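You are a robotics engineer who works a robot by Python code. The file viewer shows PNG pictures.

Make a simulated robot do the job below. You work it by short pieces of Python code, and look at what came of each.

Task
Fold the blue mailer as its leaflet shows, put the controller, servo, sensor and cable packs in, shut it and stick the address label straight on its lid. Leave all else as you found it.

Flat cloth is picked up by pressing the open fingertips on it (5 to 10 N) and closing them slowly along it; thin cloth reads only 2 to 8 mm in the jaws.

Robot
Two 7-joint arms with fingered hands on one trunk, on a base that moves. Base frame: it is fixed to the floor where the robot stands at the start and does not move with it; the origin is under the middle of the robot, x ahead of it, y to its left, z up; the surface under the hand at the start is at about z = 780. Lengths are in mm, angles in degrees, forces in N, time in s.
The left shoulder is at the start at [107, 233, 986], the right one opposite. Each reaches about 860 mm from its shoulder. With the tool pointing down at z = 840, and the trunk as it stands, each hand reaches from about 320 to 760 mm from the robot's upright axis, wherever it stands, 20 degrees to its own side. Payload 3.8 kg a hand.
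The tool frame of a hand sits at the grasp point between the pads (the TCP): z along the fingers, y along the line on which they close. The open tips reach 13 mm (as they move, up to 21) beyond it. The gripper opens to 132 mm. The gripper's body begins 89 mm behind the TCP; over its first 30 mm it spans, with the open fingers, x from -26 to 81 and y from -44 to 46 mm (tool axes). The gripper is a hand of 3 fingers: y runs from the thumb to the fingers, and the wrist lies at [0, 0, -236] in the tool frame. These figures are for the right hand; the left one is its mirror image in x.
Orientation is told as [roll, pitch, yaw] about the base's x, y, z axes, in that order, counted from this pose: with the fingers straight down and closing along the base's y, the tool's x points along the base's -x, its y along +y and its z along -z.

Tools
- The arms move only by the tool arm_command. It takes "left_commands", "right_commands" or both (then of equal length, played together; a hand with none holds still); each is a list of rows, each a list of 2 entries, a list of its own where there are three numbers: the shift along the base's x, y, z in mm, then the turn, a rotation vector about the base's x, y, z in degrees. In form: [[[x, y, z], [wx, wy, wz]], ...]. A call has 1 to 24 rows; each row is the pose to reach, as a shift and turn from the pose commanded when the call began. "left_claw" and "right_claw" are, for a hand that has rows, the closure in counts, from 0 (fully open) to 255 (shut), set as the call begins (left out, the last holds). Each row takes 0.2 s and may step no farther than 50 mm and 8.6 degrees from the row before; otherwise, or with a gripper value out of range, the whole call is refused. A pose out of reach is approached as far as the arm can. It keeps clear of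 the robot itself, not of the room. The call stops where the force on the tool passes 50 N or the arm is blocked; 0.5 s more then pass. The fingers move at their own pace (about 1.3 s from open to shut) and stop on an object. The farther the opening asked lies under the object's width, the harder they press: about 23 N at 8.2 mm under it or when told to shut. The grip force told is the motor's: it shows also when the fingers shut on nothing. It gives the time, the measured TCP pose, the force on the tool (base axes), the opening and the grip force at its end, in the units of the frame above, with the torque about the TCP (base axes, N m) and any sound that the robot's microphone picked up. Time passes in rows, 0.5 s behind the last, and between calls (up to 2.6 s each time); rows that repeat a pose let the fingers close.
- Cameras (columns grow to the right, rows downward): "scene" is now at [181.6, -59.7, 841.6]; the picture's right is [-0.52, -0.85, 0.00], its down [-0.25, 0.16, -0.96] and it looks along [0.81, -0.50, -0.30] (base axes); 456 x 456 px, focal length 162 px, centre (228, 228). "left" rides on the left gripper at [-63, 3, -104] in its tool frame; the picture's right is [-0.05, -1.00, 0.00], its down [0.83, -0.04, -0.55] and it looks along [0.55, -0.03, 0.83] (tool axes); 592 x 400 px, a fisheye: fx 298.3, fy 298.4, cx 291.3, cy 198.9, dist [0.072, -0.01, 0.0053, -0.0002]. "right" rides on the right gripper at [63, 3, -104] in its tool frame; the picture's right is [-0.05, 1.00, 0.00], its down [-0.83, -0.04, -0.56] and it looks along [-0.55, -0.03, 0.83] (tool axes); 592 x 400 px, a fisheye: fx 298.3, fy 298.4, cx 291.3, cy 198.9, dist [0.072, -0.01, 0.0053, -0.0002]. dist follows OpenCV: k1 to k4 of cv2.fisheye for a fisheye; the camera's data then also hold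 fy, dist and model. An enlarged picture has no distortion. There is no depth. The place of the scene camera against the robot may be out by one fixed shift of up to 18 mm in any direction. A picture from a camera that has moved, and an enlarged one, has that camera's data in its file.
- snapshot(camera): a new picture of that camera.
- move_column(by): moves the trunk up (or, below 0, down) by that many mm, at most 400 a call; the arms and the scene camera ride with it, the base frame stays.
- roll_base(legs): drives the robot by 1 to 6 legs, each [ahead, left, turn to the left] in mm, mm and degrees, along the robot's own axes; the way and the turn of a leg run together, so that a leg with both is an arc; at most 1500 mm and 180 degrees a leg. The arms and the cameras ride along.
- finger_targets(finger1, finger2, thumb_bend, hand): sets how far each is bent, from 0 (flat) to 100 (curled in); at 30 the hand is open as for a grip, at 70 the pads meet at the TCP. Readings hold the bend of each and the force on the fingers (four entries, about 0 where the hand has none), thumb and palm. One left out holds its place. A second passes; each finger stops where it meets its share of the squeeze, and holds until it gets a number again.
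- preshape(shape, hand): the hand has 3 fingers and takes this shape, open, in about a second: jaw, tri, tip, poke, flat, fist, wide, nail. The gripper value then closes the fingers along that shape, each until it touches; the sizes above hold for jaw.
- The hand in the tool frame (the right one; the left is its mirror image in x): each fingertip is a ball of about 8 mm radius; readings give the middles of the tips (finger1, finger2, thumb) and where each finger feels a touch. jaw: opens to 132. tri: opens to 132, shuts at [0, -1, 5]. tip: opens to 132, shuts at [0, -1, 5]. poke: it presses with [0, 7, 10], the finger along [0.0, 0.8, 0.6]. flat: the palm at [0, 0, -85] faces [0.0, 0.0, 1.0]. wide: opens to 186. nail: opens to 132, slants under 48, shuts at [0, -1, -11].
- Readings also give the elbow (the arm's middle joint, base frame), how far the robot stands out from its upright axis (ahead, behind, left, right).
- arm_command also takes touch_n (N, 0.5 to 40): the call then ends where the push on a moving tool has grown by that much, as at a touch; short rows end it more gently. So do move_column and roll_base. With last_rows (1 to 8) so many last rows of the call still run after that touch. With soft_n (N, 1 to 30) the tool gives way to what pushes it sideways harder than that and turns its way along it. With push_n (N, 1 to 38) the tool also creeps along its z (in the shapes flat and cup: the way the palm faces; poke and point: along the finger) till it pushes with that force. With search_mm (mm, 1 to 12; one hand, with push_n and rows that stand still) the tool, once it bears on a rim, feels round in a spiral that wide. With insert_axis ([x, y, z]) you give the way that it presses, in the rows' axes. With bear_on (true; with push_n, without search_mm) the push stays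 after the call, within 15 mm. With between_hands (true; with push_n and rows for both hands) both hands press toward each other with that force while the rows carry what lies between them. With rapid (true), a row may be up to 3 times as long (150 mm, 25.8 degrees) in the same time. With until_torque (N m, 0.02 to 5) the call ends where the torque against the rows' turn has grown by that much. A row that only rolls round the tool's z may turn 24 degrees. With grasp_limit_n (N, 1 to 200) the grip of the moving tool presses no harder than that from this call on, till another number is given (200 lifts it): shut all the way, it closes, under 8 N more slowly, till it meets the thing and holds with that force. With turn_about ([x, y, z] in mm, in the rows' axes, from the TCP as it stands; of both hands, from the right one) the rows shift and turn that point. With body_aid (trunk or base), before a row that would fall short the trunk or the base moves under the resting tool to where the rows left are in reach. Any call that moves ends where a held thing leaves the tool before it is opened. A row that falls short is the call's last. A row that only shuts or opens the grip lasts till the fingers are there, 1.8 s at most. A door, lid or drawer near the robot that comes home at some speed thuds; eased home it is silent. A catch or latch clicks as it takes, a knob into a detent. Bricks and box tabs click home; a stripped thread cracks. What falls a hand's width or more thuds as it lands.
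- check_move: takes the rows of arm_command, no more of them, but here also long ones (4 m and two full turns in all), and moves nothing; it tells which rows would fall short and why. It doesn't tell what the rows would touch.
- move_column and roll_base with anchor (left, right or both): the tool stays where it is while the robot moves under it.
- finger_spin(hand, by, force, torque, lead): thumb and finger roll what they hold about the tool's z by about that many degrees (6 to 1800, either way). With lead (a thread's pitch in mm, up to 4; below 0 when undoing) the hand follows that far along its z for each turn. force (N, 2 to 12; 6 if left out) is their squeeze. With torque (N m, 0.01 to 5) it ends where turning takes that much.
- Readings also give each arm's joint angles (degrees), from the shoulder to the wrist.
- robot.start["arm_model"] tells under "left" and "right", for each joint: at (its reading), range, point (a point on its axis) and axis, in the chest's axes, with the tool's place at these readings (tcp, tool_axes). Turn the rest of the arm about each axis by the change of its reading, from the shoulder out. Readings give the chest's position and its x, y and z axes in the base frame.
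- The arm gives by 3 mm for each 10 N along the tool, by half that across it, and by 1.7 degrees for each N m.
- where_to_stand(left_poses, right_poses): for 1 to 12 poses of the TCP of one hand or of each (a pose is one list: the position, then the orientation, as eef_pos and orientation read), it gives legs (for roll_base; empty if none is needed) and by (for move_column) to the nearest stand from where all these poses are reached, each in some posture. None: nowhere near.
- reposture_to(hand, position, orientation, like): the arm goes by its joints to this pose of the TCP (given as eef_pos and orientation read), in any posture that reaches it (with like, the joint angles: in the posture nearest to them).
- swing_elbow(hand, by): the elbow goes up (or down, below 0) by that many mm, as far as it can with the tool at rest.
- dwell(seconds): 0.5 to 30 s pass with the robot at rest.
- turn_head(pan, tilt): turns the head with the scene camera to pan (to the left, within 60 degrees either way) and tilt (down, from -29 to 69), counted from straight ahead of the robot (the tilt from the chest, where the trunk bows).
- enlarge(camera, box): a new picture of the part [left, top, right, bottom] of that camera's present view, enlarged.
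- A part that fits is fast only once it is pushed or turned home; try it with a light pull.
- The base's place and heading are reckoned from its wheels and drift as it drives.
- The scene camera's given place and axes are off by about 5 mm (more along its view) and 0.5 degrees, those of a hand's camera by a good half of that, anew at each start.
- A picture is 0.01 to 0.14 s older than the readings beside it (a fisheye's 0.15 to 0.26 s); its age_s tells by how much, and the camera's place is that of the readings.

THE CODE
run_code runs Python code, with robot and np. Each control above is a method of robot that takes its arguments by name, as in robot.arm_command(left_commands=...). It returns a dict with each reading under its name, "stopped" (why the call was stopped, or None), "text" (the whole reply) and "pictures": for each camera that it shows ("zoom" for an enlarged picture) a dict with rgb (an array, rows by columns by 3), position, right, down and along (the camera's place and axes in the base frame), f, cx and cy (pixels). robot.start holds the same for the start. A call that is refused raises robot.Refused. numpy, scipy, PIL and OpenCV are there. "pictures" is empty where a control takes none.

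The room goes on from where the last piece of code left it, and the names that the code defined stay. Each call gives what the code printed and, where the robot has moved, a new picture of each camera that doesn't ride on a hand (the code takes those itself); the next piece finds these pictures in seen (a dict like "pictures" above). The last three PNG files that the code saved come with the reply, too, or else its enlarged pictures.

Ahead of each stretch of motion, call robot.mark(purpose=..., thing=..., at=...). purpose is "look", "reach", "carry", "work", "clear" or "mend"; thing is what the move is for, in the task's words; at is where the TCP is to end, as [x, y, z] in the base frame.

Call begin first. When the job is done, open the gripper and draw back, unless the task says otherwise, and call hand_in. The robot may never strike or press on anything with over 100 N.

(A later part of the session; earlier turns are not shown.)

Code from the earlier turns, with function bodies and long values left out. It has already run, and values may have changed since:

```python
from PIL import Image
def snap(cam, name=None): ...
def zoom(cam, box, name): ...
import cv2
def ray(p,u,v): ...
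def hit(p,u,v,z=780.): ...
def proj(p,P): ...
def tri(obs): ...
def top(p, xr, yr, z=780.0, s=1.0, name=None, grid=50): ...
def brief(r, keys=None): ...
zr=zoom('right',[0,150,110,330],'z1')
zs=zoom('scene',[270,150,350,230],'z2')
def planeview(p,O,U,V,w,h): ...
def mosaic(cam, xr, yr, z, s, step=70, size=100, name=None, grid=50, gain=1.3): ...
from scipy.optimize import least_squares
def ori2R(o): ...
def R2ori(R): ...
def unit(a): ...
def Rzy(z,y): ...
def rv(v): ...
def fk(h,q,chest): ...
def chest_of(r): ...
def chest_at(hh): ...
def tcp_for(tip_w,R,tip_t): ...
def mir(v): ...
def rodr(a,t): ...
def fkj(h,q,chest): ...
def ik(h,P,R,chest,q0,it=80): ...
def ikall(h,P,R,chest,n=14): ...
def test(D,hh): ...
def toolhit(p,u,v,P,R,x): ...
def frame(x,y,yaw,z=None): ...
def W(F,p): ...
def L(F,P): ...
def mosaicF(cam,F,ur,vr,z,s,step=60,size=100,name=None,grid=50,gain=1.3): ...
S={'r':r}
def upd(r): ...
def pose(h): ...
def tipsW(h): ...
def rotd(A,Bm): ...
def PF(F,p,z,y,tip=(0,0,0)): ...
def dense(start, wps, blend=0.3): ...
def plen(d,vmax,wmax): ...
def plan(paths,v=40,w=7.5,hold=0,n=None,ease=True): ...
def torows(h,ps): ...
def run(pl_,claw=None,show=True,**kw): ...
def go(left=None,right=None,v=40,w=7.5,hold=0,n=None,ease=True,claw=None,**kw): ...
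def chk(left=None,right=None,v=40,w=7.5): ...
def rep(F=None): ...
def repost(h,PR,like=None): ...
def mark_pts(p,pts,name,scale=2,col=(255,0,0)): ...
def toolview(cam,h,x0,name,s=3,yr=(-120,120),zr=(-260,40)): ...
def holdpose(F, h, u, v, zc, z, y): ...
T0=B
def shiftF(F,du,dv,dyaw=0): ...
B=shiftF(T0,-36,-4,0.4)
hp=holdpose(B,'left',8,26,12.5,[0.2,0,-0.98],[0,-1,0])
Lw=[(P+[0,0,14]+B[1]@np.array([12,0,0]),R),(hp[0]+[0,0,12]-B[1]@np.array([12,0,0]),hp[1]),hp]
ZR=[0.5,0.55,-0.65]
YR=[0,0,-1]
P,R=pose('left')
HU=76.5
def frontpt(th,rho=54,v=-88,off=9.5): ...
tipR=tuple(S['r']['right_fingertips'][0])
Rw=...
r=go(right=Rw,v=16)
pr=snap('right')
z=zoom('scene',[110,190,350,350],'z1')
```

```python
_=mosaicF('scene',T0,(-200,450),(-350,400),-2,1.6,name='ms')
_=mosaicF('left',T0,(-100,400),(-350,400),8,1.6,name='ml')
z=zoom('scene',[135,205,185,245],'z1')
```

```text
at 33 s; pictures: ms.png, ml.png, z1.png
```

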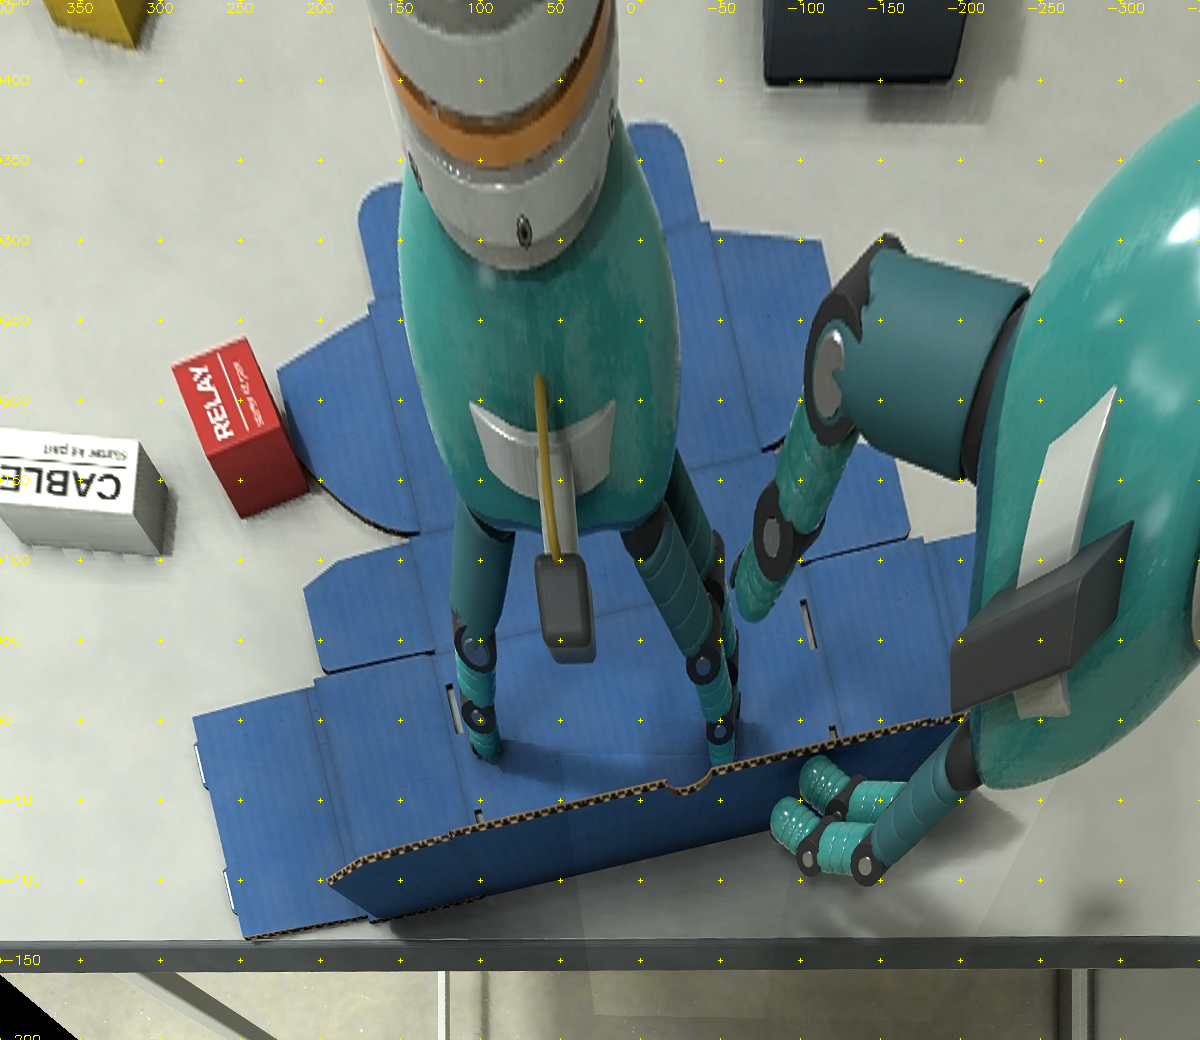

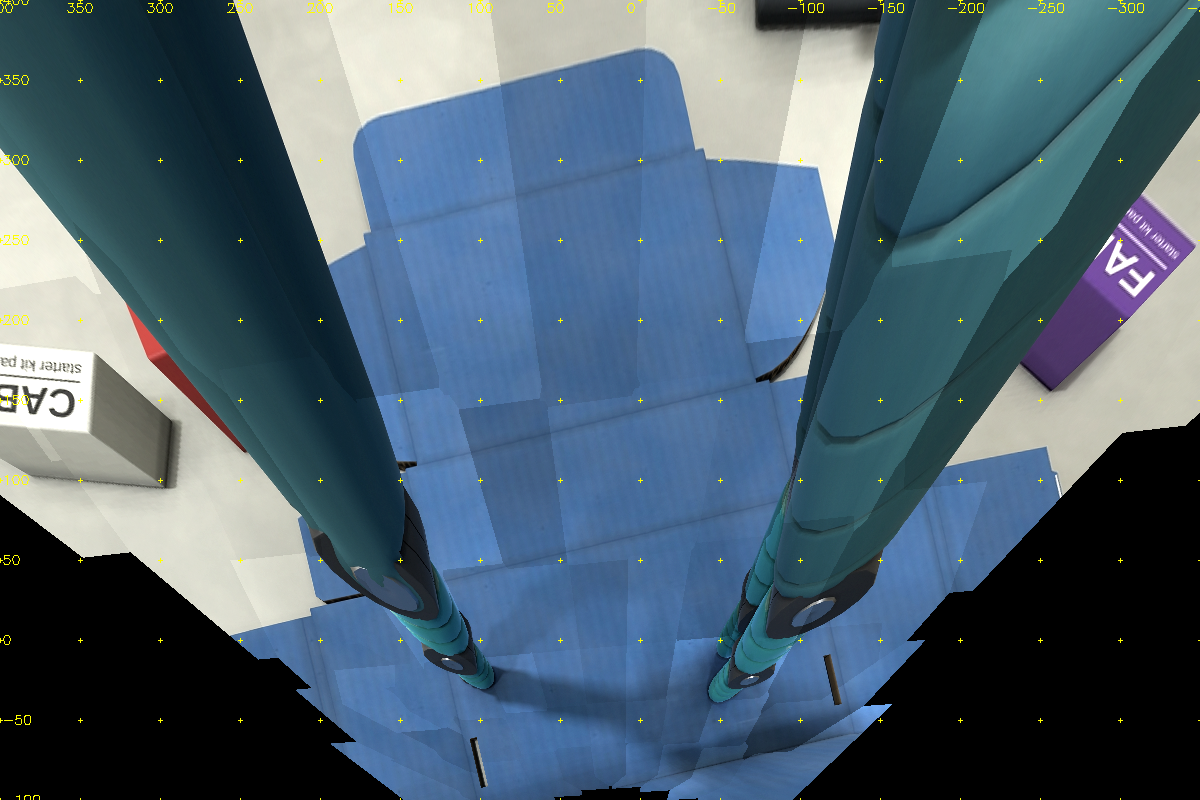

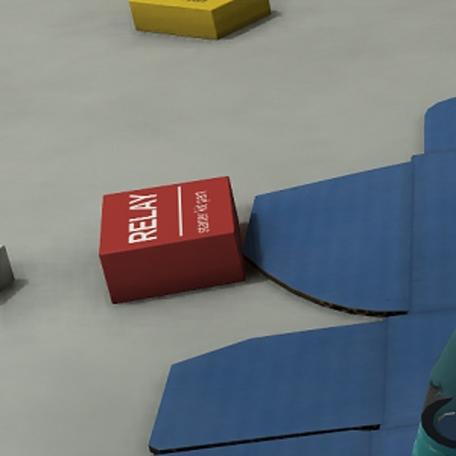

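```python
def zoom_at(cam,P,half,raw=False):
    p0=robot.snapshot(camera=cam)['pictures'][cam]; u,v=proj(p0,P); H,Wd=p0['rgb'].shape[:2]
    u=np.clip(u,half,Wd-half); v=np.clip(v,half,H-half)
    return robot.enlarge(camera=cam,box=[int(u-half),int(v-half),int(u-half)+2*half,int(v-half)+2*half])['pictures']['zoom']
def draw_ball(im,p,C,rad=8,col=(255,0,0),sc=1):
    d=unit(C-np.array(p['position'])); a=unit(np.cross(d,[0.1,0.2,1])); b=np.cross(d,a); t=np.linspace(0,2*np.pi,30)
    uv=proj(p,C+rad*(np.cos(t)[:,None]*a+np.sin(t)[:,None]*b))
    if np.abs(uv).max()<1e4: cv2.polylines(im,[(uv*sc).round().astype(np.int32)],True,col,1)
tiles={}
def tile(cam,P,half,key):
    p=zoom_at(cam,P,half); im=np.ascontiguousarray(np.clip(np.asarray(p['rgb'])*1.5,0,255).astype(np.uint8))
    for h in ('left','right'):
        for C in tipsW(h): draw_ball(im,p,C)
    tiles[key]=(p,{h:tipsW(h) for h in ('left','right')},{h:pose(h) for h in ('left','right')})
    return im
tl_,tr_=tipsW('left'),tipsW('right')
Image.fromarray(np.hstack([tile('scene',tl_[2],20,'s0'),tile('scene',tr_[2],20,'s1'),tile('scene',tr_[:2].mean(0),22,'s2')])).save('a.png')
Image.fromarray(np.hstack([tile('left',tl_[2],50,'l0'),tile('left',tl_[:2].mean(0),55,'l1')])).save('b.png')
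Image.fromarray(np.hstack([tile('right',tr_[2],50,'r0'),tile('right',tr_[:2].mean(0),55,'r1'),tile('right',tl_[:2].mean(0),40,'r2')])).save('c.png')
```

```text
at 33 s; pictures: a.png, b.png, c.png
```

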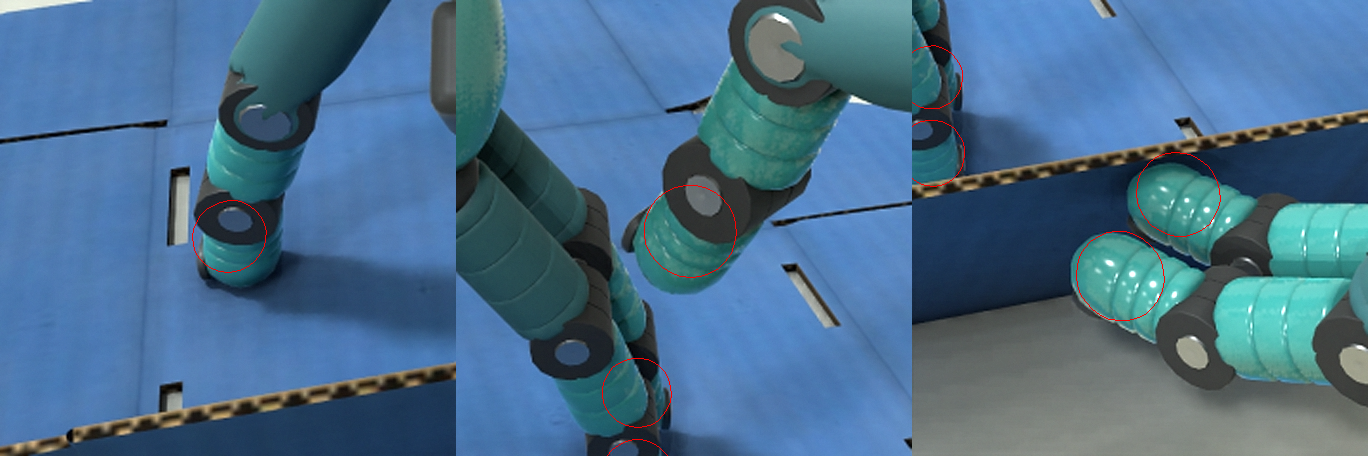

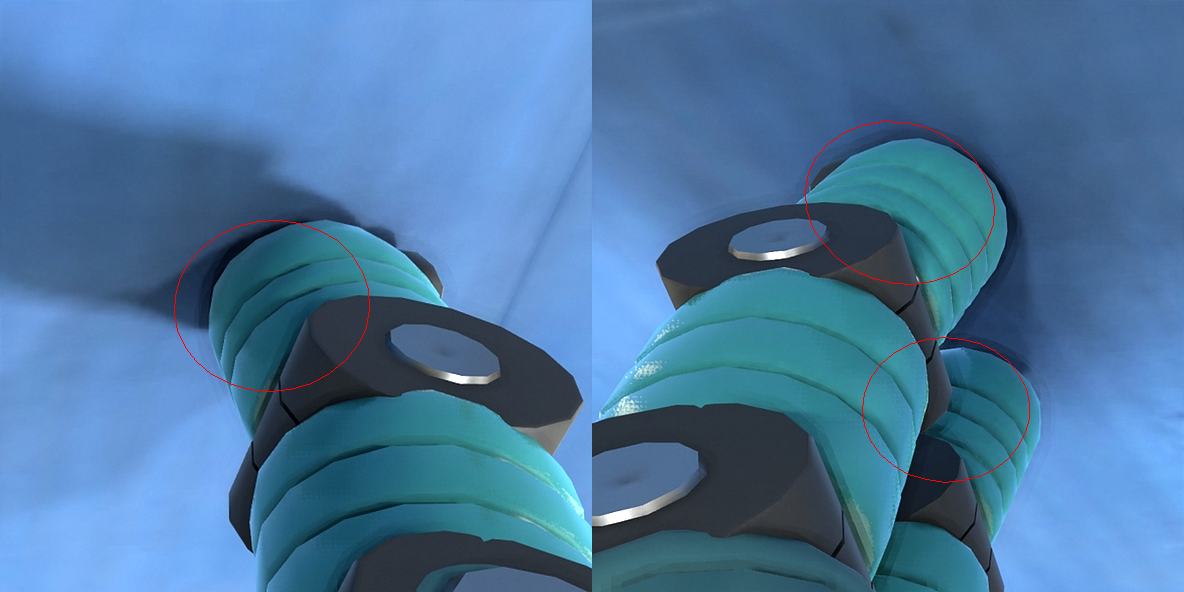

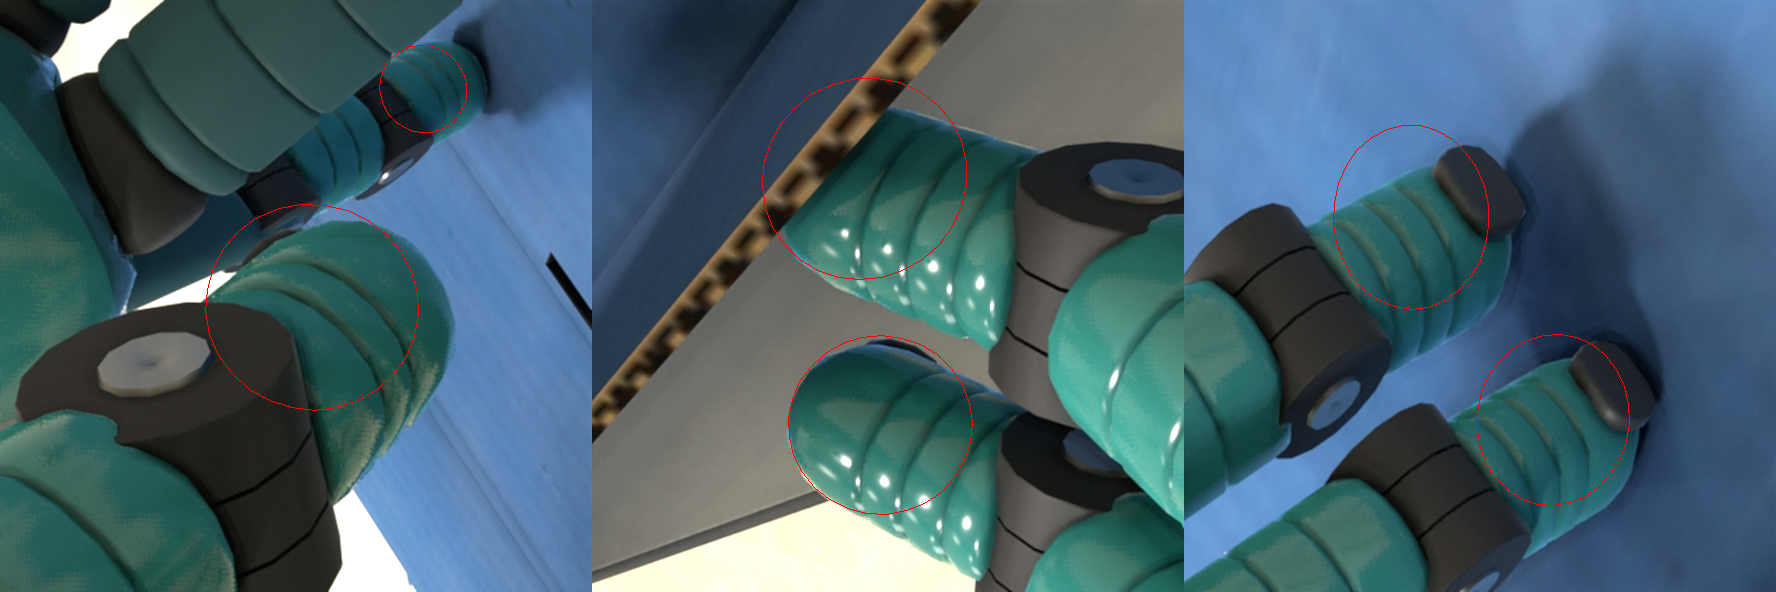

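```python
CAL={c:np.zeros(6) for c in ('scene','left','right')}
def corr(p,cam,c=None):
    c=CAL[cam] if c is None else c
    A=np.column_stack([p['right'],p['down'],p['along']]); q=dict(p)
    q['position']=np.array(p['position'])+A@c[:3]; A2=A@rv(c[3:])
    q['right'],q['down'],q['along']=A2[:,0],A2[:,1],A2[:,2]; return q
OBS=[]
def ob(key,cam,h,i,u,v): OBS.append((cam,tiles[key][0],u,v,tiles[key][1][h][i]))
ob('s0','scene','left',2,241,253); ob('s1','scene','right',2,224,248); ob('s2','scene','right',0,257,205); ob('s2','scene','right',1,202,278)
ob('l0','left','left',2,308,308); ob('l1','left','left',0,322,219); ob('l1','left','left',1,366,420)
ob('r0','right','right',2,350,326); ob('r0','right','left',2,441,88); ob('r1','right','right',0,276,208); ob('r1','right','right',1,288,433); ob('r2','right','left',0,382,430); ob('r2','right','left',1,254,247)
# blank features from the mosaics: (cam, picture, mapped point, model point, pose index)
sc_now=tiles['s0'][0]; l_now=tiles['l0'][0]
def m2p(px,py,ur1,vr1,s,z,F): return W(F,[ur1-py/s,vr1-px/s,z])
I0=(np.array([0,0,780.]),np.eye(3))
FE=[]
for px,py,m in [(689,964,(39,113)),(712,1123,(-39,113)),(1139,903,(39,-113)),(1162,1061,(-39,-113)),(1061,393,(298,-108)),(629,451,(298,108)),(1447,800,(71,-273)),(1486,1077,(-71,-273)),(364,948,(71,273)),(402,1226,(-71,273))]:
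    FE.append(('right',zr,m2p(px,py,920,260,2,3,I0),m,0))
for px,py,m in [(686,971,(39,113)),(709,1127,(-39,113)),(1128,906,(39,-113)),(1151,1062,(-39,-113)),(1046,403,(298,-108)),(621,468,(298,108)),(1434,801,(71,-273)),(1473,1074,(-71,-273)),(367,960,(71,273))]:
    FE.append(('scene',zs,m2p(px,py,920,260,2,3,I0),m,0))
for px,py,m in [(454,709,(39,113)),(808,624,(39,-113)),(709,221,(298,-108)),(368,302,(298,108)),(193,717,(71,273)),(246,936,(-71,273))]:
    FE.append(('scene',sc_now,m2p(px,py,450,400,1.6,-2,T0),m,1))
for px,py,m in [(478,762,(-39,113)),(832,680,(-39,-113)),(703,149,(298,-108)),(364,234,(298,108)),(1046,447,(71,-273))]:
    FE.append(('left',l_now,m2p(px,py,400,400,1.6,8,T0),m,1))
def resid(x,verbose=False):
    C={c:x[6*i:6*i+6] for i,c in enumerate(('scene','left','right'))}; res=[]
    for cam,p,u,v,X in OBS:
        o,w=ray(corr(p,cam,C[cam]),u,v); res+=list(np.cross(X-o,w)/1.0)
    for cam,p,Pm,m,k in FE:
        u,v=proj(p,Pm); o,w=ray(corr(p,cam,C[cam]),u,v)
        F=frame(*x[18+3*k:21+3*k]); X=W(F,[m[0]*x[24],m[1]*x[25],3]); res+=list(np.cross(X-o,w)/1.0)
    for c,sg in (('scene',(8,.6)),('left',(3.5,.35)),('right',(3.5,.35))): res+=list(C[c][:3]/sg[0])+list(C[c][3:]/sg[1])
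    return np.array(res)
x0=np.r_[np.zeros(18),413.5,-205,8,405,-205,21,1,1]
s=least_squares(resid,x0); np.set_printoptions(precision=2); print(s.x[:18].reshape(3,6),s.x[18:], np.sqrt(np.mean(s.fun**2))); np.set_printoptions(precision=1)
print(s.x[24:].round(4).tolist())
for i,c in enumerate(('scene','left','right')): CAL[c]=s.x[6*i:6*i+6].copy()
B=frame(*s.x[21:24]); print(L(T0,B[0]))
print(np.round(np.linalg.norm(s.fun[:-18].reshape(-1,3),axis=1),1))
```

```text
[[ 0.03 -4.62 -8.53 -0.12  0.08  0.13]
 [-2.86 -0.51  4.22  0.17 -0.03  0.27]
 [-3.16 -0.57 -4.55 -0.1   0.61 -0.31]] [ 411.86 -199.72    8.29  405.35 -207.65   20.79    1.01    1.01] 0.6508268010683242
[1.0096, 1.0129]
[-8.4 -3.5  0. ]
[1.7 0.6 0.6 1.3 1.5 1.2 0.5 1.  2.4 1.  0.4 1.5 0.9 1.  1.5 0.8 1.7 1.1 1.  1.5 1.3 0.7 0.6 1.4 0.7 1.1 1.  0.4 0.9 1.2 1.  0.5 0.3 1.1 0.7 0.8 0.1 2.1 1.
 0.9 0.3 0.5 0.4]
at 33 s; pictures: none, as the robot has not moved
```

```python
HU=77.; HV=121.
ANG=dict(front=0,back=0,eFL=0,eFR=0,eBL=0,eBR=0,sL=0,sR=0,bL=0,bR=0,iL=0,iR=0,lid=0,dL=0,dR=0,tuck=0)
def hinge(T,p,ax,a):
    R=rv(np.array(ax,float)*a); p=np.array([p[0],p[1],1.5]); R0_,t0=T; return (R0_@R, t0+R0_@(p-R@p))
def panelsT(A):
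    I=(np.eye(3),np.zeros(3)); T={'base':I}
    T['front']=hinge(I,(-HU,0),(0,1,0),A['front']); T['back']=hinge(I,(HU,0),(0,-1,0),A['back'])
    T['lid']=hinge(T['back'],(152,0),(0,-1,0),A['lid']); T['tuck']=hinge(T['lid'],(301,0),(0,-1,0),A['tuck'])
    for s,n in ((1,'L'),(-1,'R')):
        T['eF'+n]=hinge(T['front'],(0,s*118),(s,0,0),A['eF'+n]); T['eB'+n]=hinge(T['back'],(0,s*118),(s,0,0),A['eB'+n])
        T['s'+n]=hinge(I,(0,s*HV),(s,0,0),A['s'+n]); T['b'+n]=hinge(T['s'+n],(0,s*197),(s,0,0),A['b'+n]); T['i'+n]=hinge(T['b'+n],(0,s*203.5),(s,0,0),A['i'+n])
        T['d'+n]=hinge(T['lid'],(0,s*108),(s,0,0),A['d'+n])
    return T
POLY={'base':[(-77,-121),(77,-121),(77,121),(-77,121)],'front':[(-77,-118),(-151.5,-118),(-151.5,118),(-77,118)],'back':[(77,-118),(152,-118),(152,118),(77,118)],
      'lid':[(152,-109),(301,-109),(301,109),(152,109)],'tuck':[(301,-104),(352,-104),(365,-98),(370,-85),(370,85),(365,98),(352,104),(301,104)]}
for s_,n in ((1,'L'),(-1,'R')):
    for k,su in (('eF',-1),('eB',1)): POLY[k+n]=[(su*a,s_*b) for a,b in [(80,118),(80,187),(83,190.5),(134,190.5),(146,166),(149.5,118)]]
    POLY['s'+n]=[(a,s_*b) for a,b in [(-78.3,121),(-78.3,197),(78.3,197),(78.3,121)]]
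    POLY['b'+n]=[(a,s_*b) for a,b in [(-74,197),(-74,203.5),(74,203.5),(74,197)]]
    POLY['i'+n]=[(a,s_*b) for a,b in [(-73.7,203.5),(-71,276.5),(-54,276.5),(-52,279.5),(-26,279.5),(-24,276.5),(24,276.5),(26,279.5),(52,279.5),(54,276.5),(71,276.5),(73.7,203.5)]]
    POLY['d'+n]=[(a,s_*b) for a,b in [(153,108),(155,120),(163,134),(178,149),(197,163),(217,174),(272,174),(294,108)]]
def ppt(A,name,a,b,n=0.):
    R,t=panelsT(A)[name]; return R@np.array([a,b,1.5+n])+t
def model_polys(F,A):
    T=panelsT(A); out={}
    for k,pl_ in POLY.items():
        R,t=T[k]; out[k]=W(F,np.array([(a,b,1.5) for a,b in pl_])@R.T+t)
    for su in (1,-1):
        for sv in (1,-1): out[f'slot{su}{sv}']=W(F,np.array([(su*a,sv*b,3) for a,b in [(24,112),(55,112),(55,116.6),(24,116.6)]],float))
    return out
def cz(cam,box): return corr(robot.enlarge(camera=cam,box=[int(b) for b in box])['pictures']['zoom'],cam)
def cs(cam): return corr(robot.snapshot(camera=cam)['pictures'][cam],cam)
V={}
def view(cam,name,P=None,half=None,box=None,model=True,sc=2,gain=1.5,F=None,A=None,only=None):
    F=F or B; A=A or ANG
    if box is not None: p=cz(cam,box)
    elif P is not None: p=corr(zoom_at(cam,W(F,P),half),cam)
    else: p=cs(cam)
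    V[name]=(p,sc); draw(name,model,gain,F,A,only); return p
def draw(name,model=True,gain=1.5,F=None,A=None,only=None):
    F=F or B; A=A or ANG; p,sc=V[name]
    im=np.clip(255*(np.asarray(p['rgb'])/255.*gain)**0.9,0,255).astype(np.uint8); im=cv2.resize(im,None,fx=sc,fy=sc,interpolation=cv2.INTER_CUBIC)
    if model:
        for k,Pp in model_polys(F,A).items():
            if only and not any(k.startswith(o) for o in only): continue
            Q=np.concatenate([np.linspace(a,b,8) for a,b in zip(Pp,np.roll(Pp,-1,0))]); uv=(proj(p,Q)+.5)*sc-.5
            for a,b in zip(uv[:-1],uv[1:]):
                if max(np.abs(a).max(),np.abs(b).max())<8000: cv2.line(im,tuple(a.round().astype(int).tolist()),tuple(b.round().astype(int).tolist()),(255,255,0),1,cv2.LINE_AA)
    Image.fromarray(im).save(name+'.png')
def vray(name,x,y): p,sc=V[name]; return ray(p,(x+.5)/sc-.5,(y+.5)/sc-.5)
def fit(obs,free,posefree=True,apply=True,F=None):
    # obs: (view, x, y, panel, a, b)
    global B
    F=F or B; rays=[vray(*o[:3]) for o in obs]
    def build(x):
        A=dict(ANG); A.update({k:x[3+i] for i,k in enumerate(free)})
        return (shiftF(F,*x[:3]) if posefree else F),A
    def res(x):
        Fx,A=build(x); out=[]
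        for o,(c,w) in zip(obs,rays): out+=list(np.cross(W(Fx,ppt(A,o[3],o[4],o[5],o[6] if len(o)>6 else 0))-c,w))
        return np.r_[out,x[:3]*0.02,(x[3:]-x0[3:])*0.005]
    x0=np.r_[0,0,0,[ANG[k] for k in free]].astype(float); s=least_squares(res,x0); Fx,A=build(s.x)
    print('shift',s.x[:3],{k:round(A[k],1) for k in free},'res',np.linalg.norm(s.fun[:3*len(obs)].reshape(-1,3),axis=1))
    if apply: B=Fx; ANG.update(A); print('box in table frame',L(T0,B[0])[:2],round(rotd(T0[1],B[1])[2],1))
ANG['front']=62
view('scene','a',box=[85,150,325,390]); view('right','b',box=[100,0,500,400],sc=1.5)
```

```text
at 33 s; pictures: a.png, b.png
```

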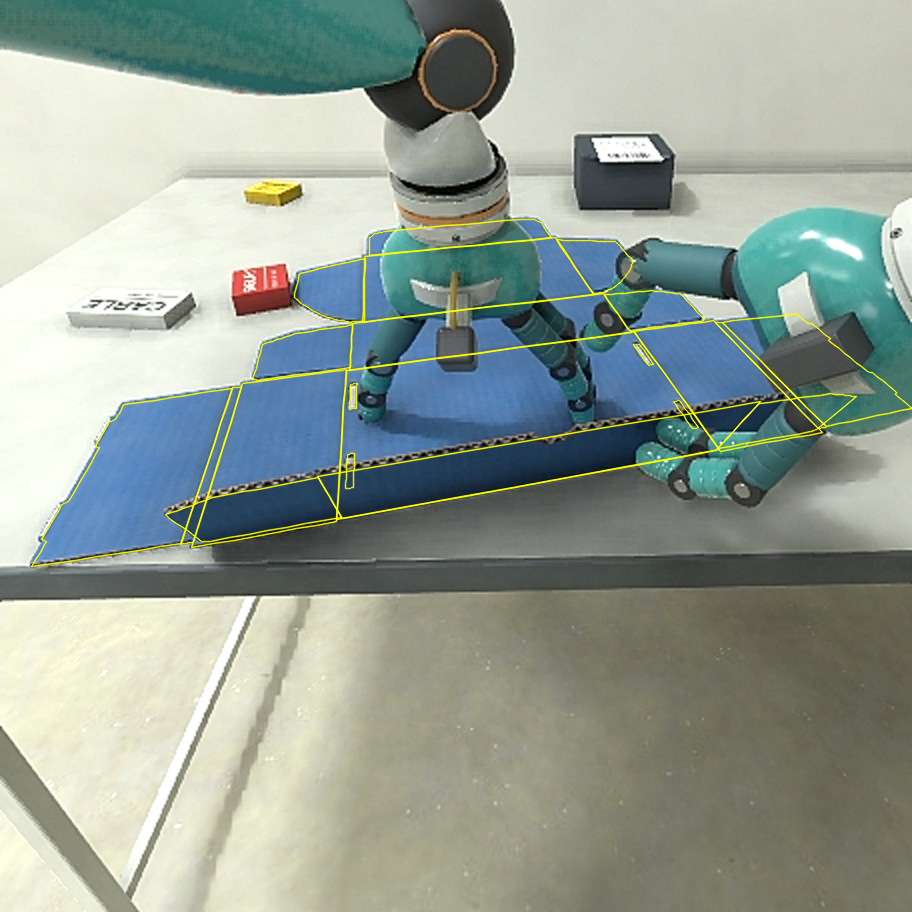

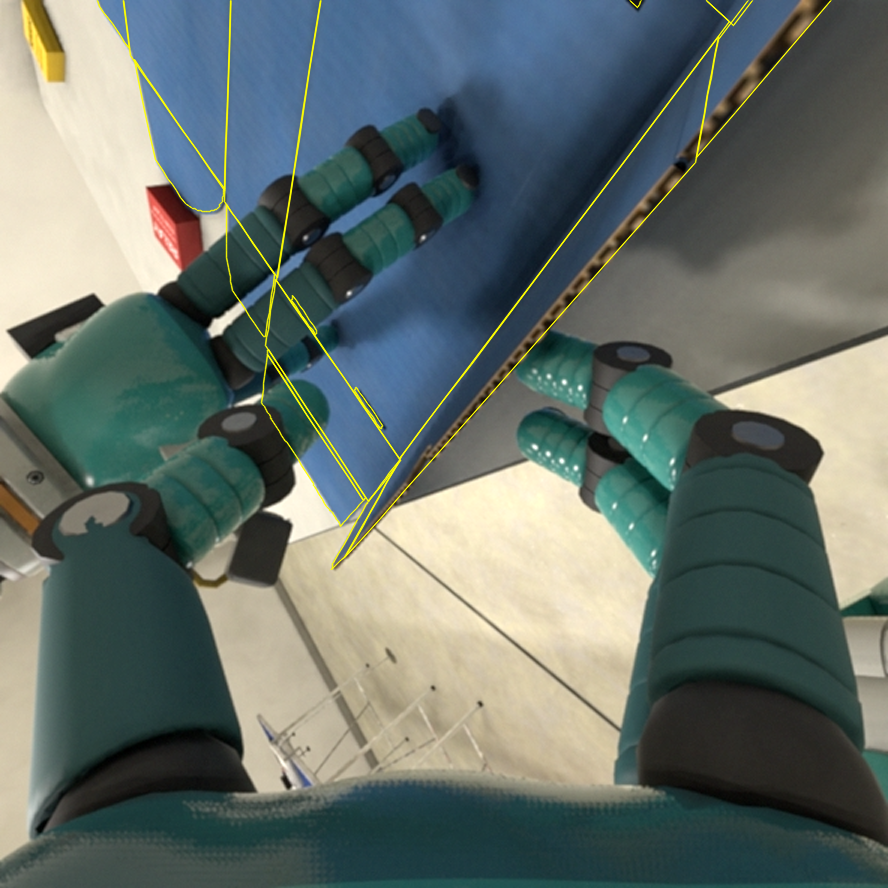

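```python
def frontframe(th):
    t=np.radians(th); return np.array([-np.cos(t),0,np.sin(t)]), np.array([np.sin(t),0,np.cos(t)])
def frontpinch(F,th,rho=55,v=-55,dn=0):
    r_,n_=frontframe(th); return PF(F,np.array([-HU,v,1.5])+rho*r_+dn*n_, -0.87*r_+np.array([0,0.5,0]), -n_)
a=frontpinch(B,55,rho=68,dn=8); b=frontpinch(B,44,rho=56)
robot.mark(purpose="mend", thing="front wall of the blue mailer", at=b[0].round().tolist())
r=go(right=[a,b],v=15)
ANG['front']=42
view('scene','a',box=[85,150,325,390]); view('right','b',box=[100,0,500,400],sc=1.5)
```

```text
t 35.0 stopped: None
 left tcp [-8.5 26.8 15.7] z [0.19, -0.06, -0.98] y [-0.22, -0.98, 0.02] F [ 1.4 -1.6 12.4] open 131.8 ff [3.3, 0.0, 0.1, 0.0, 9.4, 0.0]
      tips [[-35.2, -43.7, 9.5], [-11.8, -48.6, 14.3], [9.0, 99.7, 11.4]] q [83, 28, -84, 71, 73, -67, -24]
 right tcp [-116.8  -54.5   40.8] z [0.63, 0.5, -0.6] y [-0.69, -0.0, -0.72] F [0.6 0.3 0.5] open 50.6 ff [0.0, 0.0, 0.0, 0.0, 0.0, 0.0]
      tips [[-131.7, -63.0, 10.4], [-141.2, -41.2, 17.6], [-90.2, -52.5, 62.4]] q [16, -8, 5, 110, 33, -82, 156]
at 35 s; pictures: scene, a.png, b.png
```

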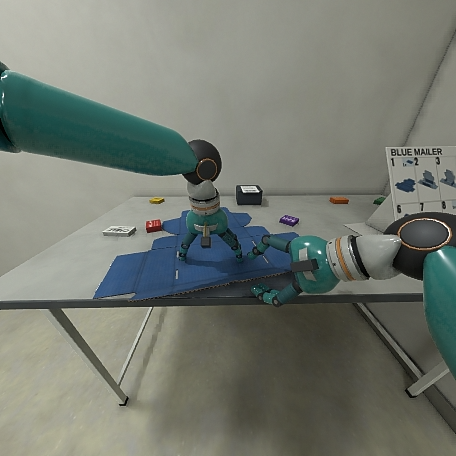

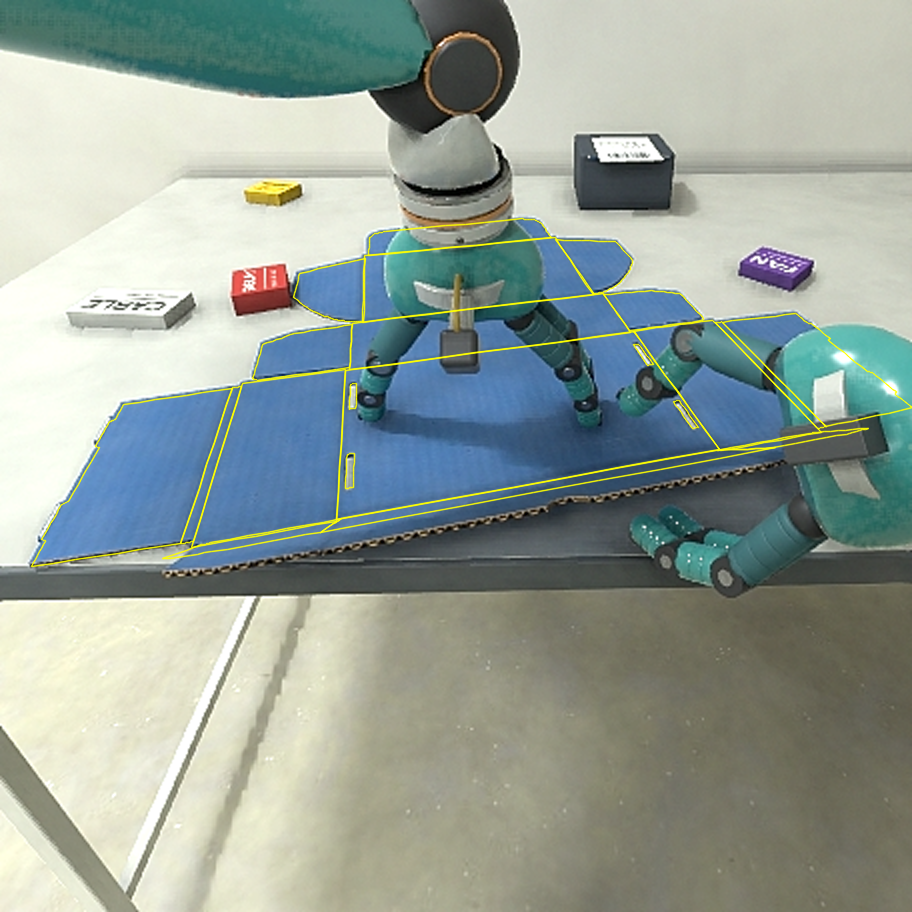

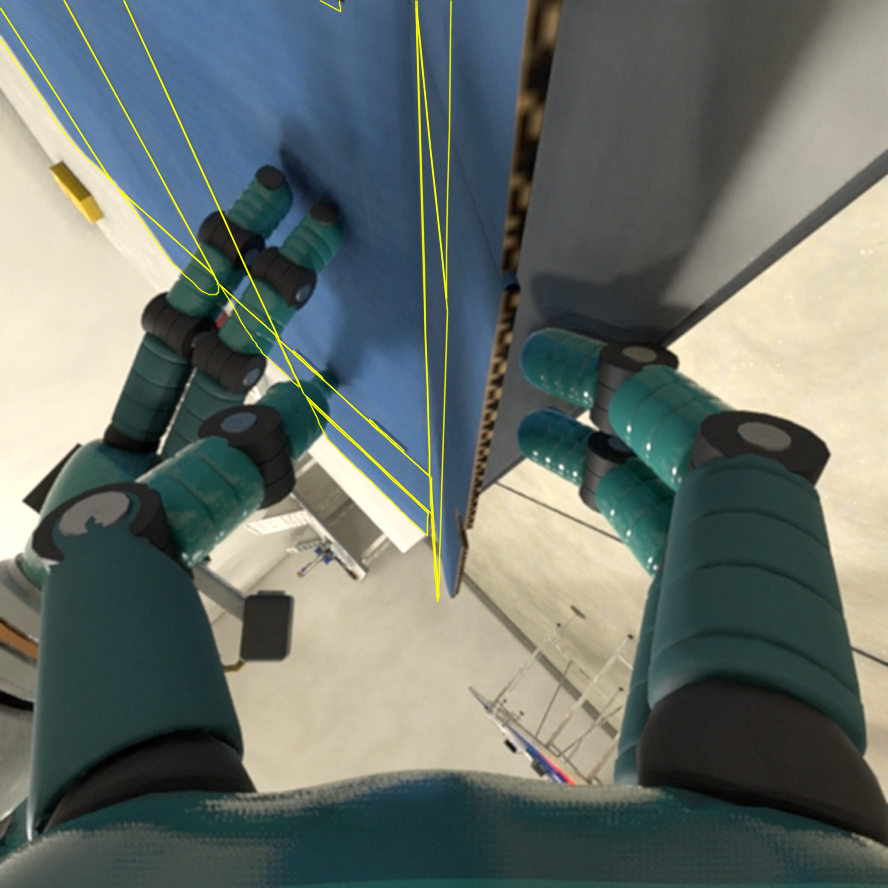

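```python
fit([('a',165,574,'eFL',-134,190.5),('b',512,283,'front',-151.5,-118),('b',458,597,'eFL',-134,190.5),('a',32,565,'iL',-71,276.5),('a',122,402,'iL',71,276.5),('a',644,354,'base',39.5,-114.3,1.5),('a',686,414,'base',-39.5,-114.3,1.5),('a',350,470,'base',-39.5,114.3,1.5)],['front'])
```

```text
shift [-0.9 -0.7  0.5] {'front': np.float64(34.2)} res [2.5 2.1 8.  2.8 3.6 0.7 0.5 1.2]
box in table frame [-9.1 -4.4] 13.3
at 35 s; pictures: none, as the robot has not moved
```

```python
ANG['front']=33.5
P,R=pose('right'); c=frontpinch(B,35,rho=55)
r=run({'right':[(P,R),((P+c[0])/2,R),c,c,c]},claw={'right':255},grasp_limit_n=14)
print(r['right_fingertips'])
def carryF(F0,F1,PR): 
    return (W(F1,L(F0,PR[0])), F1[1]@F0[1].T@PR[1])
g=pose('right'); B0=B
B1=shiftF(T0,-14,-8,5.5); B2=shiftF(T0,-50,-11,1); B3=shiftF(T0,-112,-11,0)
P,R=pose('left')
go(left=[(P+[0,0,14],R)],claw={'left':62},v=10,show=False)
hp=holdpose(B3,'left',35,12,24,[0.2,0,-0.98],[0,-1,0])
robot.mark(purpose="carry", thing="blue mailer", at=carryF(B0,B3,g)[0].round().tolist())
r=go(left=[hp],right=[carryF(B0,F,g) for F in (B1,B2,B3)],v=14,w=3)
B=B3
view('scene','a',box=[70,160,350,440]); view('right','b',box=[100,0,500,400],sc=1.5)
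```

```text
t 38.6 stopped: None
 left tcp [-7.8 27.6 15.8] z [0.19, -0.06, -0.98] y [-0.23, -0.97, 0.02] F [ 0.8 -3.3 10.9] open 130.5 ff [2.2, 0.0, 0.0, 0.0, 9.5, 0.0]
      tips [[-35.5, -41.8, 9.7], [-11.8, -47.8, 14.4], [10.3, 100.4, 11.5]] q [83, 28, -84, 71, 73, -67, -24]
 right tcp [-121.6  -53.4   32.9] z [0.71, 0.5, -0.5] y [-0.58, 0.0, -0.82] F [0.3 3.6 0.2] open 5.8 ff [4.7, 3.8, 0.0, 0.0, 8.9, 0.0]
      tips [[-120.5, -61.7, 18.5], [-131.0, -41.1, 23.9], [-117.1, -52.9, 35.0]] q [10, -7, 4, 110, 39, -72, 147]
[[11.9, 11.1, 3.8], [-11.8, 12.8, 3.9], [0.8, -4.3, 2.4]]
t 44.3 stopped: None
 left tcp [-61.4  17.5  29.9] z [0.19, -0.06, -0.98] y [-0.23, -0.97, 0.01] F [-0.   0.4 -0.4] open 96.3 ff [0.0, 0.0, 0.0, 0.0, 0.0, 0.1]
      tips [[-84.7, -36.5, 23.0], [-62.6, -41.7, 28.5], [-48.0, 75.4, 24.2]] q [84, 30, -84, 84, 70, -71, -13]
 right tcp [-232.5   -5.8   32.3] z [0.81, 0.32, -0.5] y [-0.56, 0.13, -0.82] F [0.1 0.3 0.5] open 5.0 ff [5.5, 4.3, 0.0, 0.1, 9.6, 0.1]
      tips [[-231.9, -14.0, 17.2], [-238.8, 8.3, 23.3], [-229.1, -5.4, 34.4]] q [-18, -3, -20, 130, 20, -53, 167]
at 44 s; pictures: scene, a.png, b.png
```

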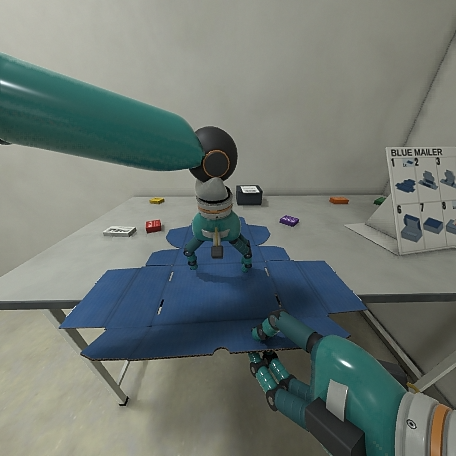

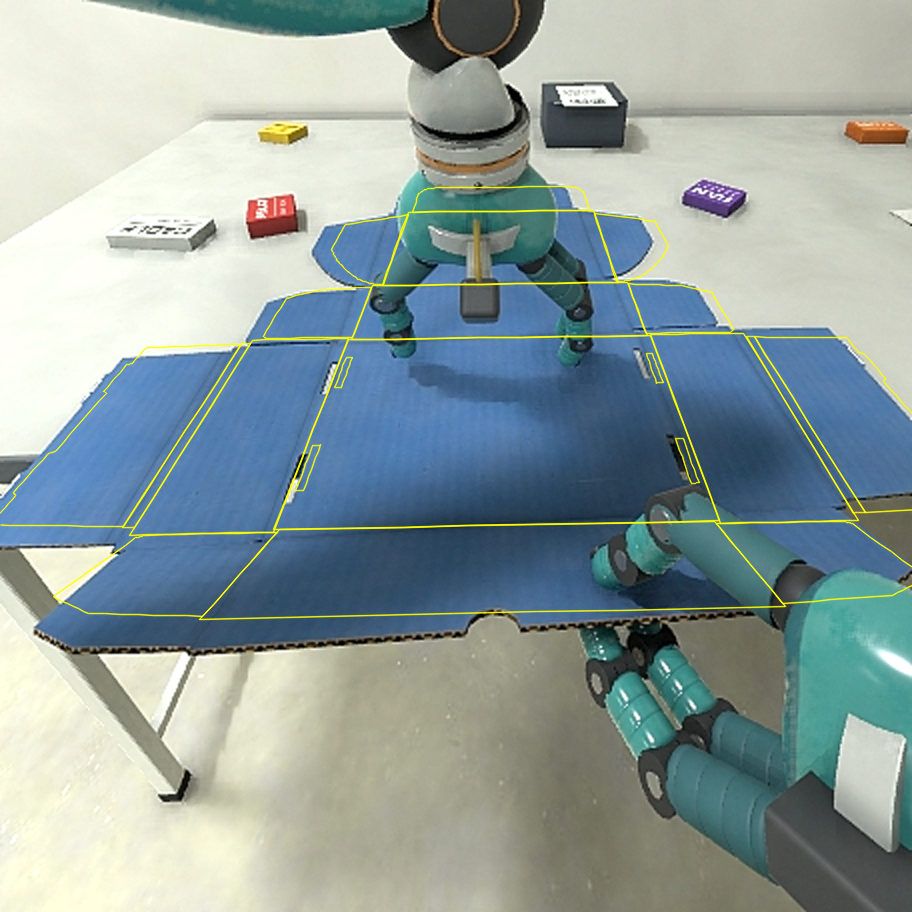

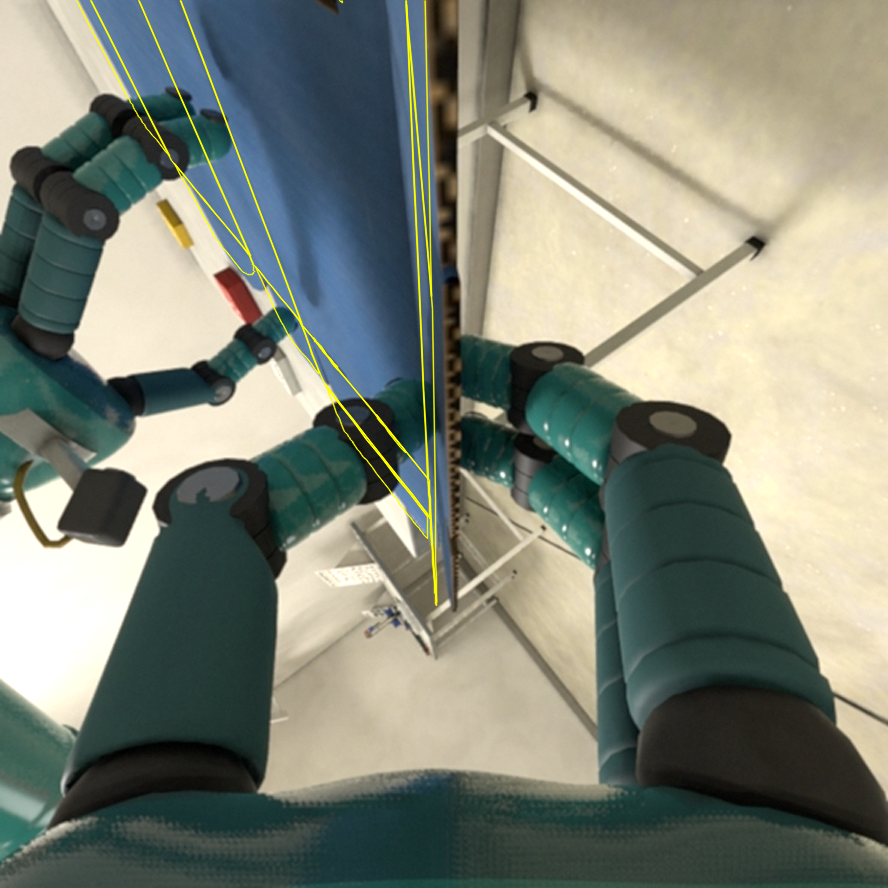

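```python
fit([('a',35,632,'eFL',-134,190.5),('a',124,358,'iL',71,276.5),('a',830,328,'iR',71,-276.5),('a',642,363,'base',39.5,-114.3,1.5),('a',677,455,'base',-39.5,-114.3,1.5),('a',296,477,'base',-39.5,114.3,1.5),('a',329,378,'base',39.5,114.3,1.5)],['front'])
p=V['a'][0]; 
for x,y in [(0,459),(25,456),(912,494),(850,499)]: o,w=vray('a',x,y); print(L(T0,o+w*(780-o[2])/w[2]),L(B,o+w*(780-o[2])/w[2]))
_=toolview('scene','left',-5,'hand',zr=(-160,30))
print(S['r']['left_fingertips'],S['r']['left_bend'])
pz=view('right','b',box=[0,0,260,400],sc=1.5,model=False)
```

```text
shift [-1.4  6.1  2.3] {'front': np.float64(28.6)} res [0.4 0.5 2.1 0.8 0.2 1.1 0.9]
box in table frame [-113.4   -4.9] 2.3
[-140.2  296.2    0. ] [-14.5 301.9   0. ]
[-138.3  282.5    0. ] [-13.2 288.1   0. ]
[-174.7 -249.3    0. ] [ -71.2 -241.7    0. ]
[-177.  -211.8    0. ] [ -72.  -204.2    0. ]
[[-11.6, 57.8, 5.5], [11.7, 57.9, 4.6], [-1.2, -59.5, 4.7]] [40.0, 40.0, 41.0]
at 44 s; pictures: hand.png, b.png
```

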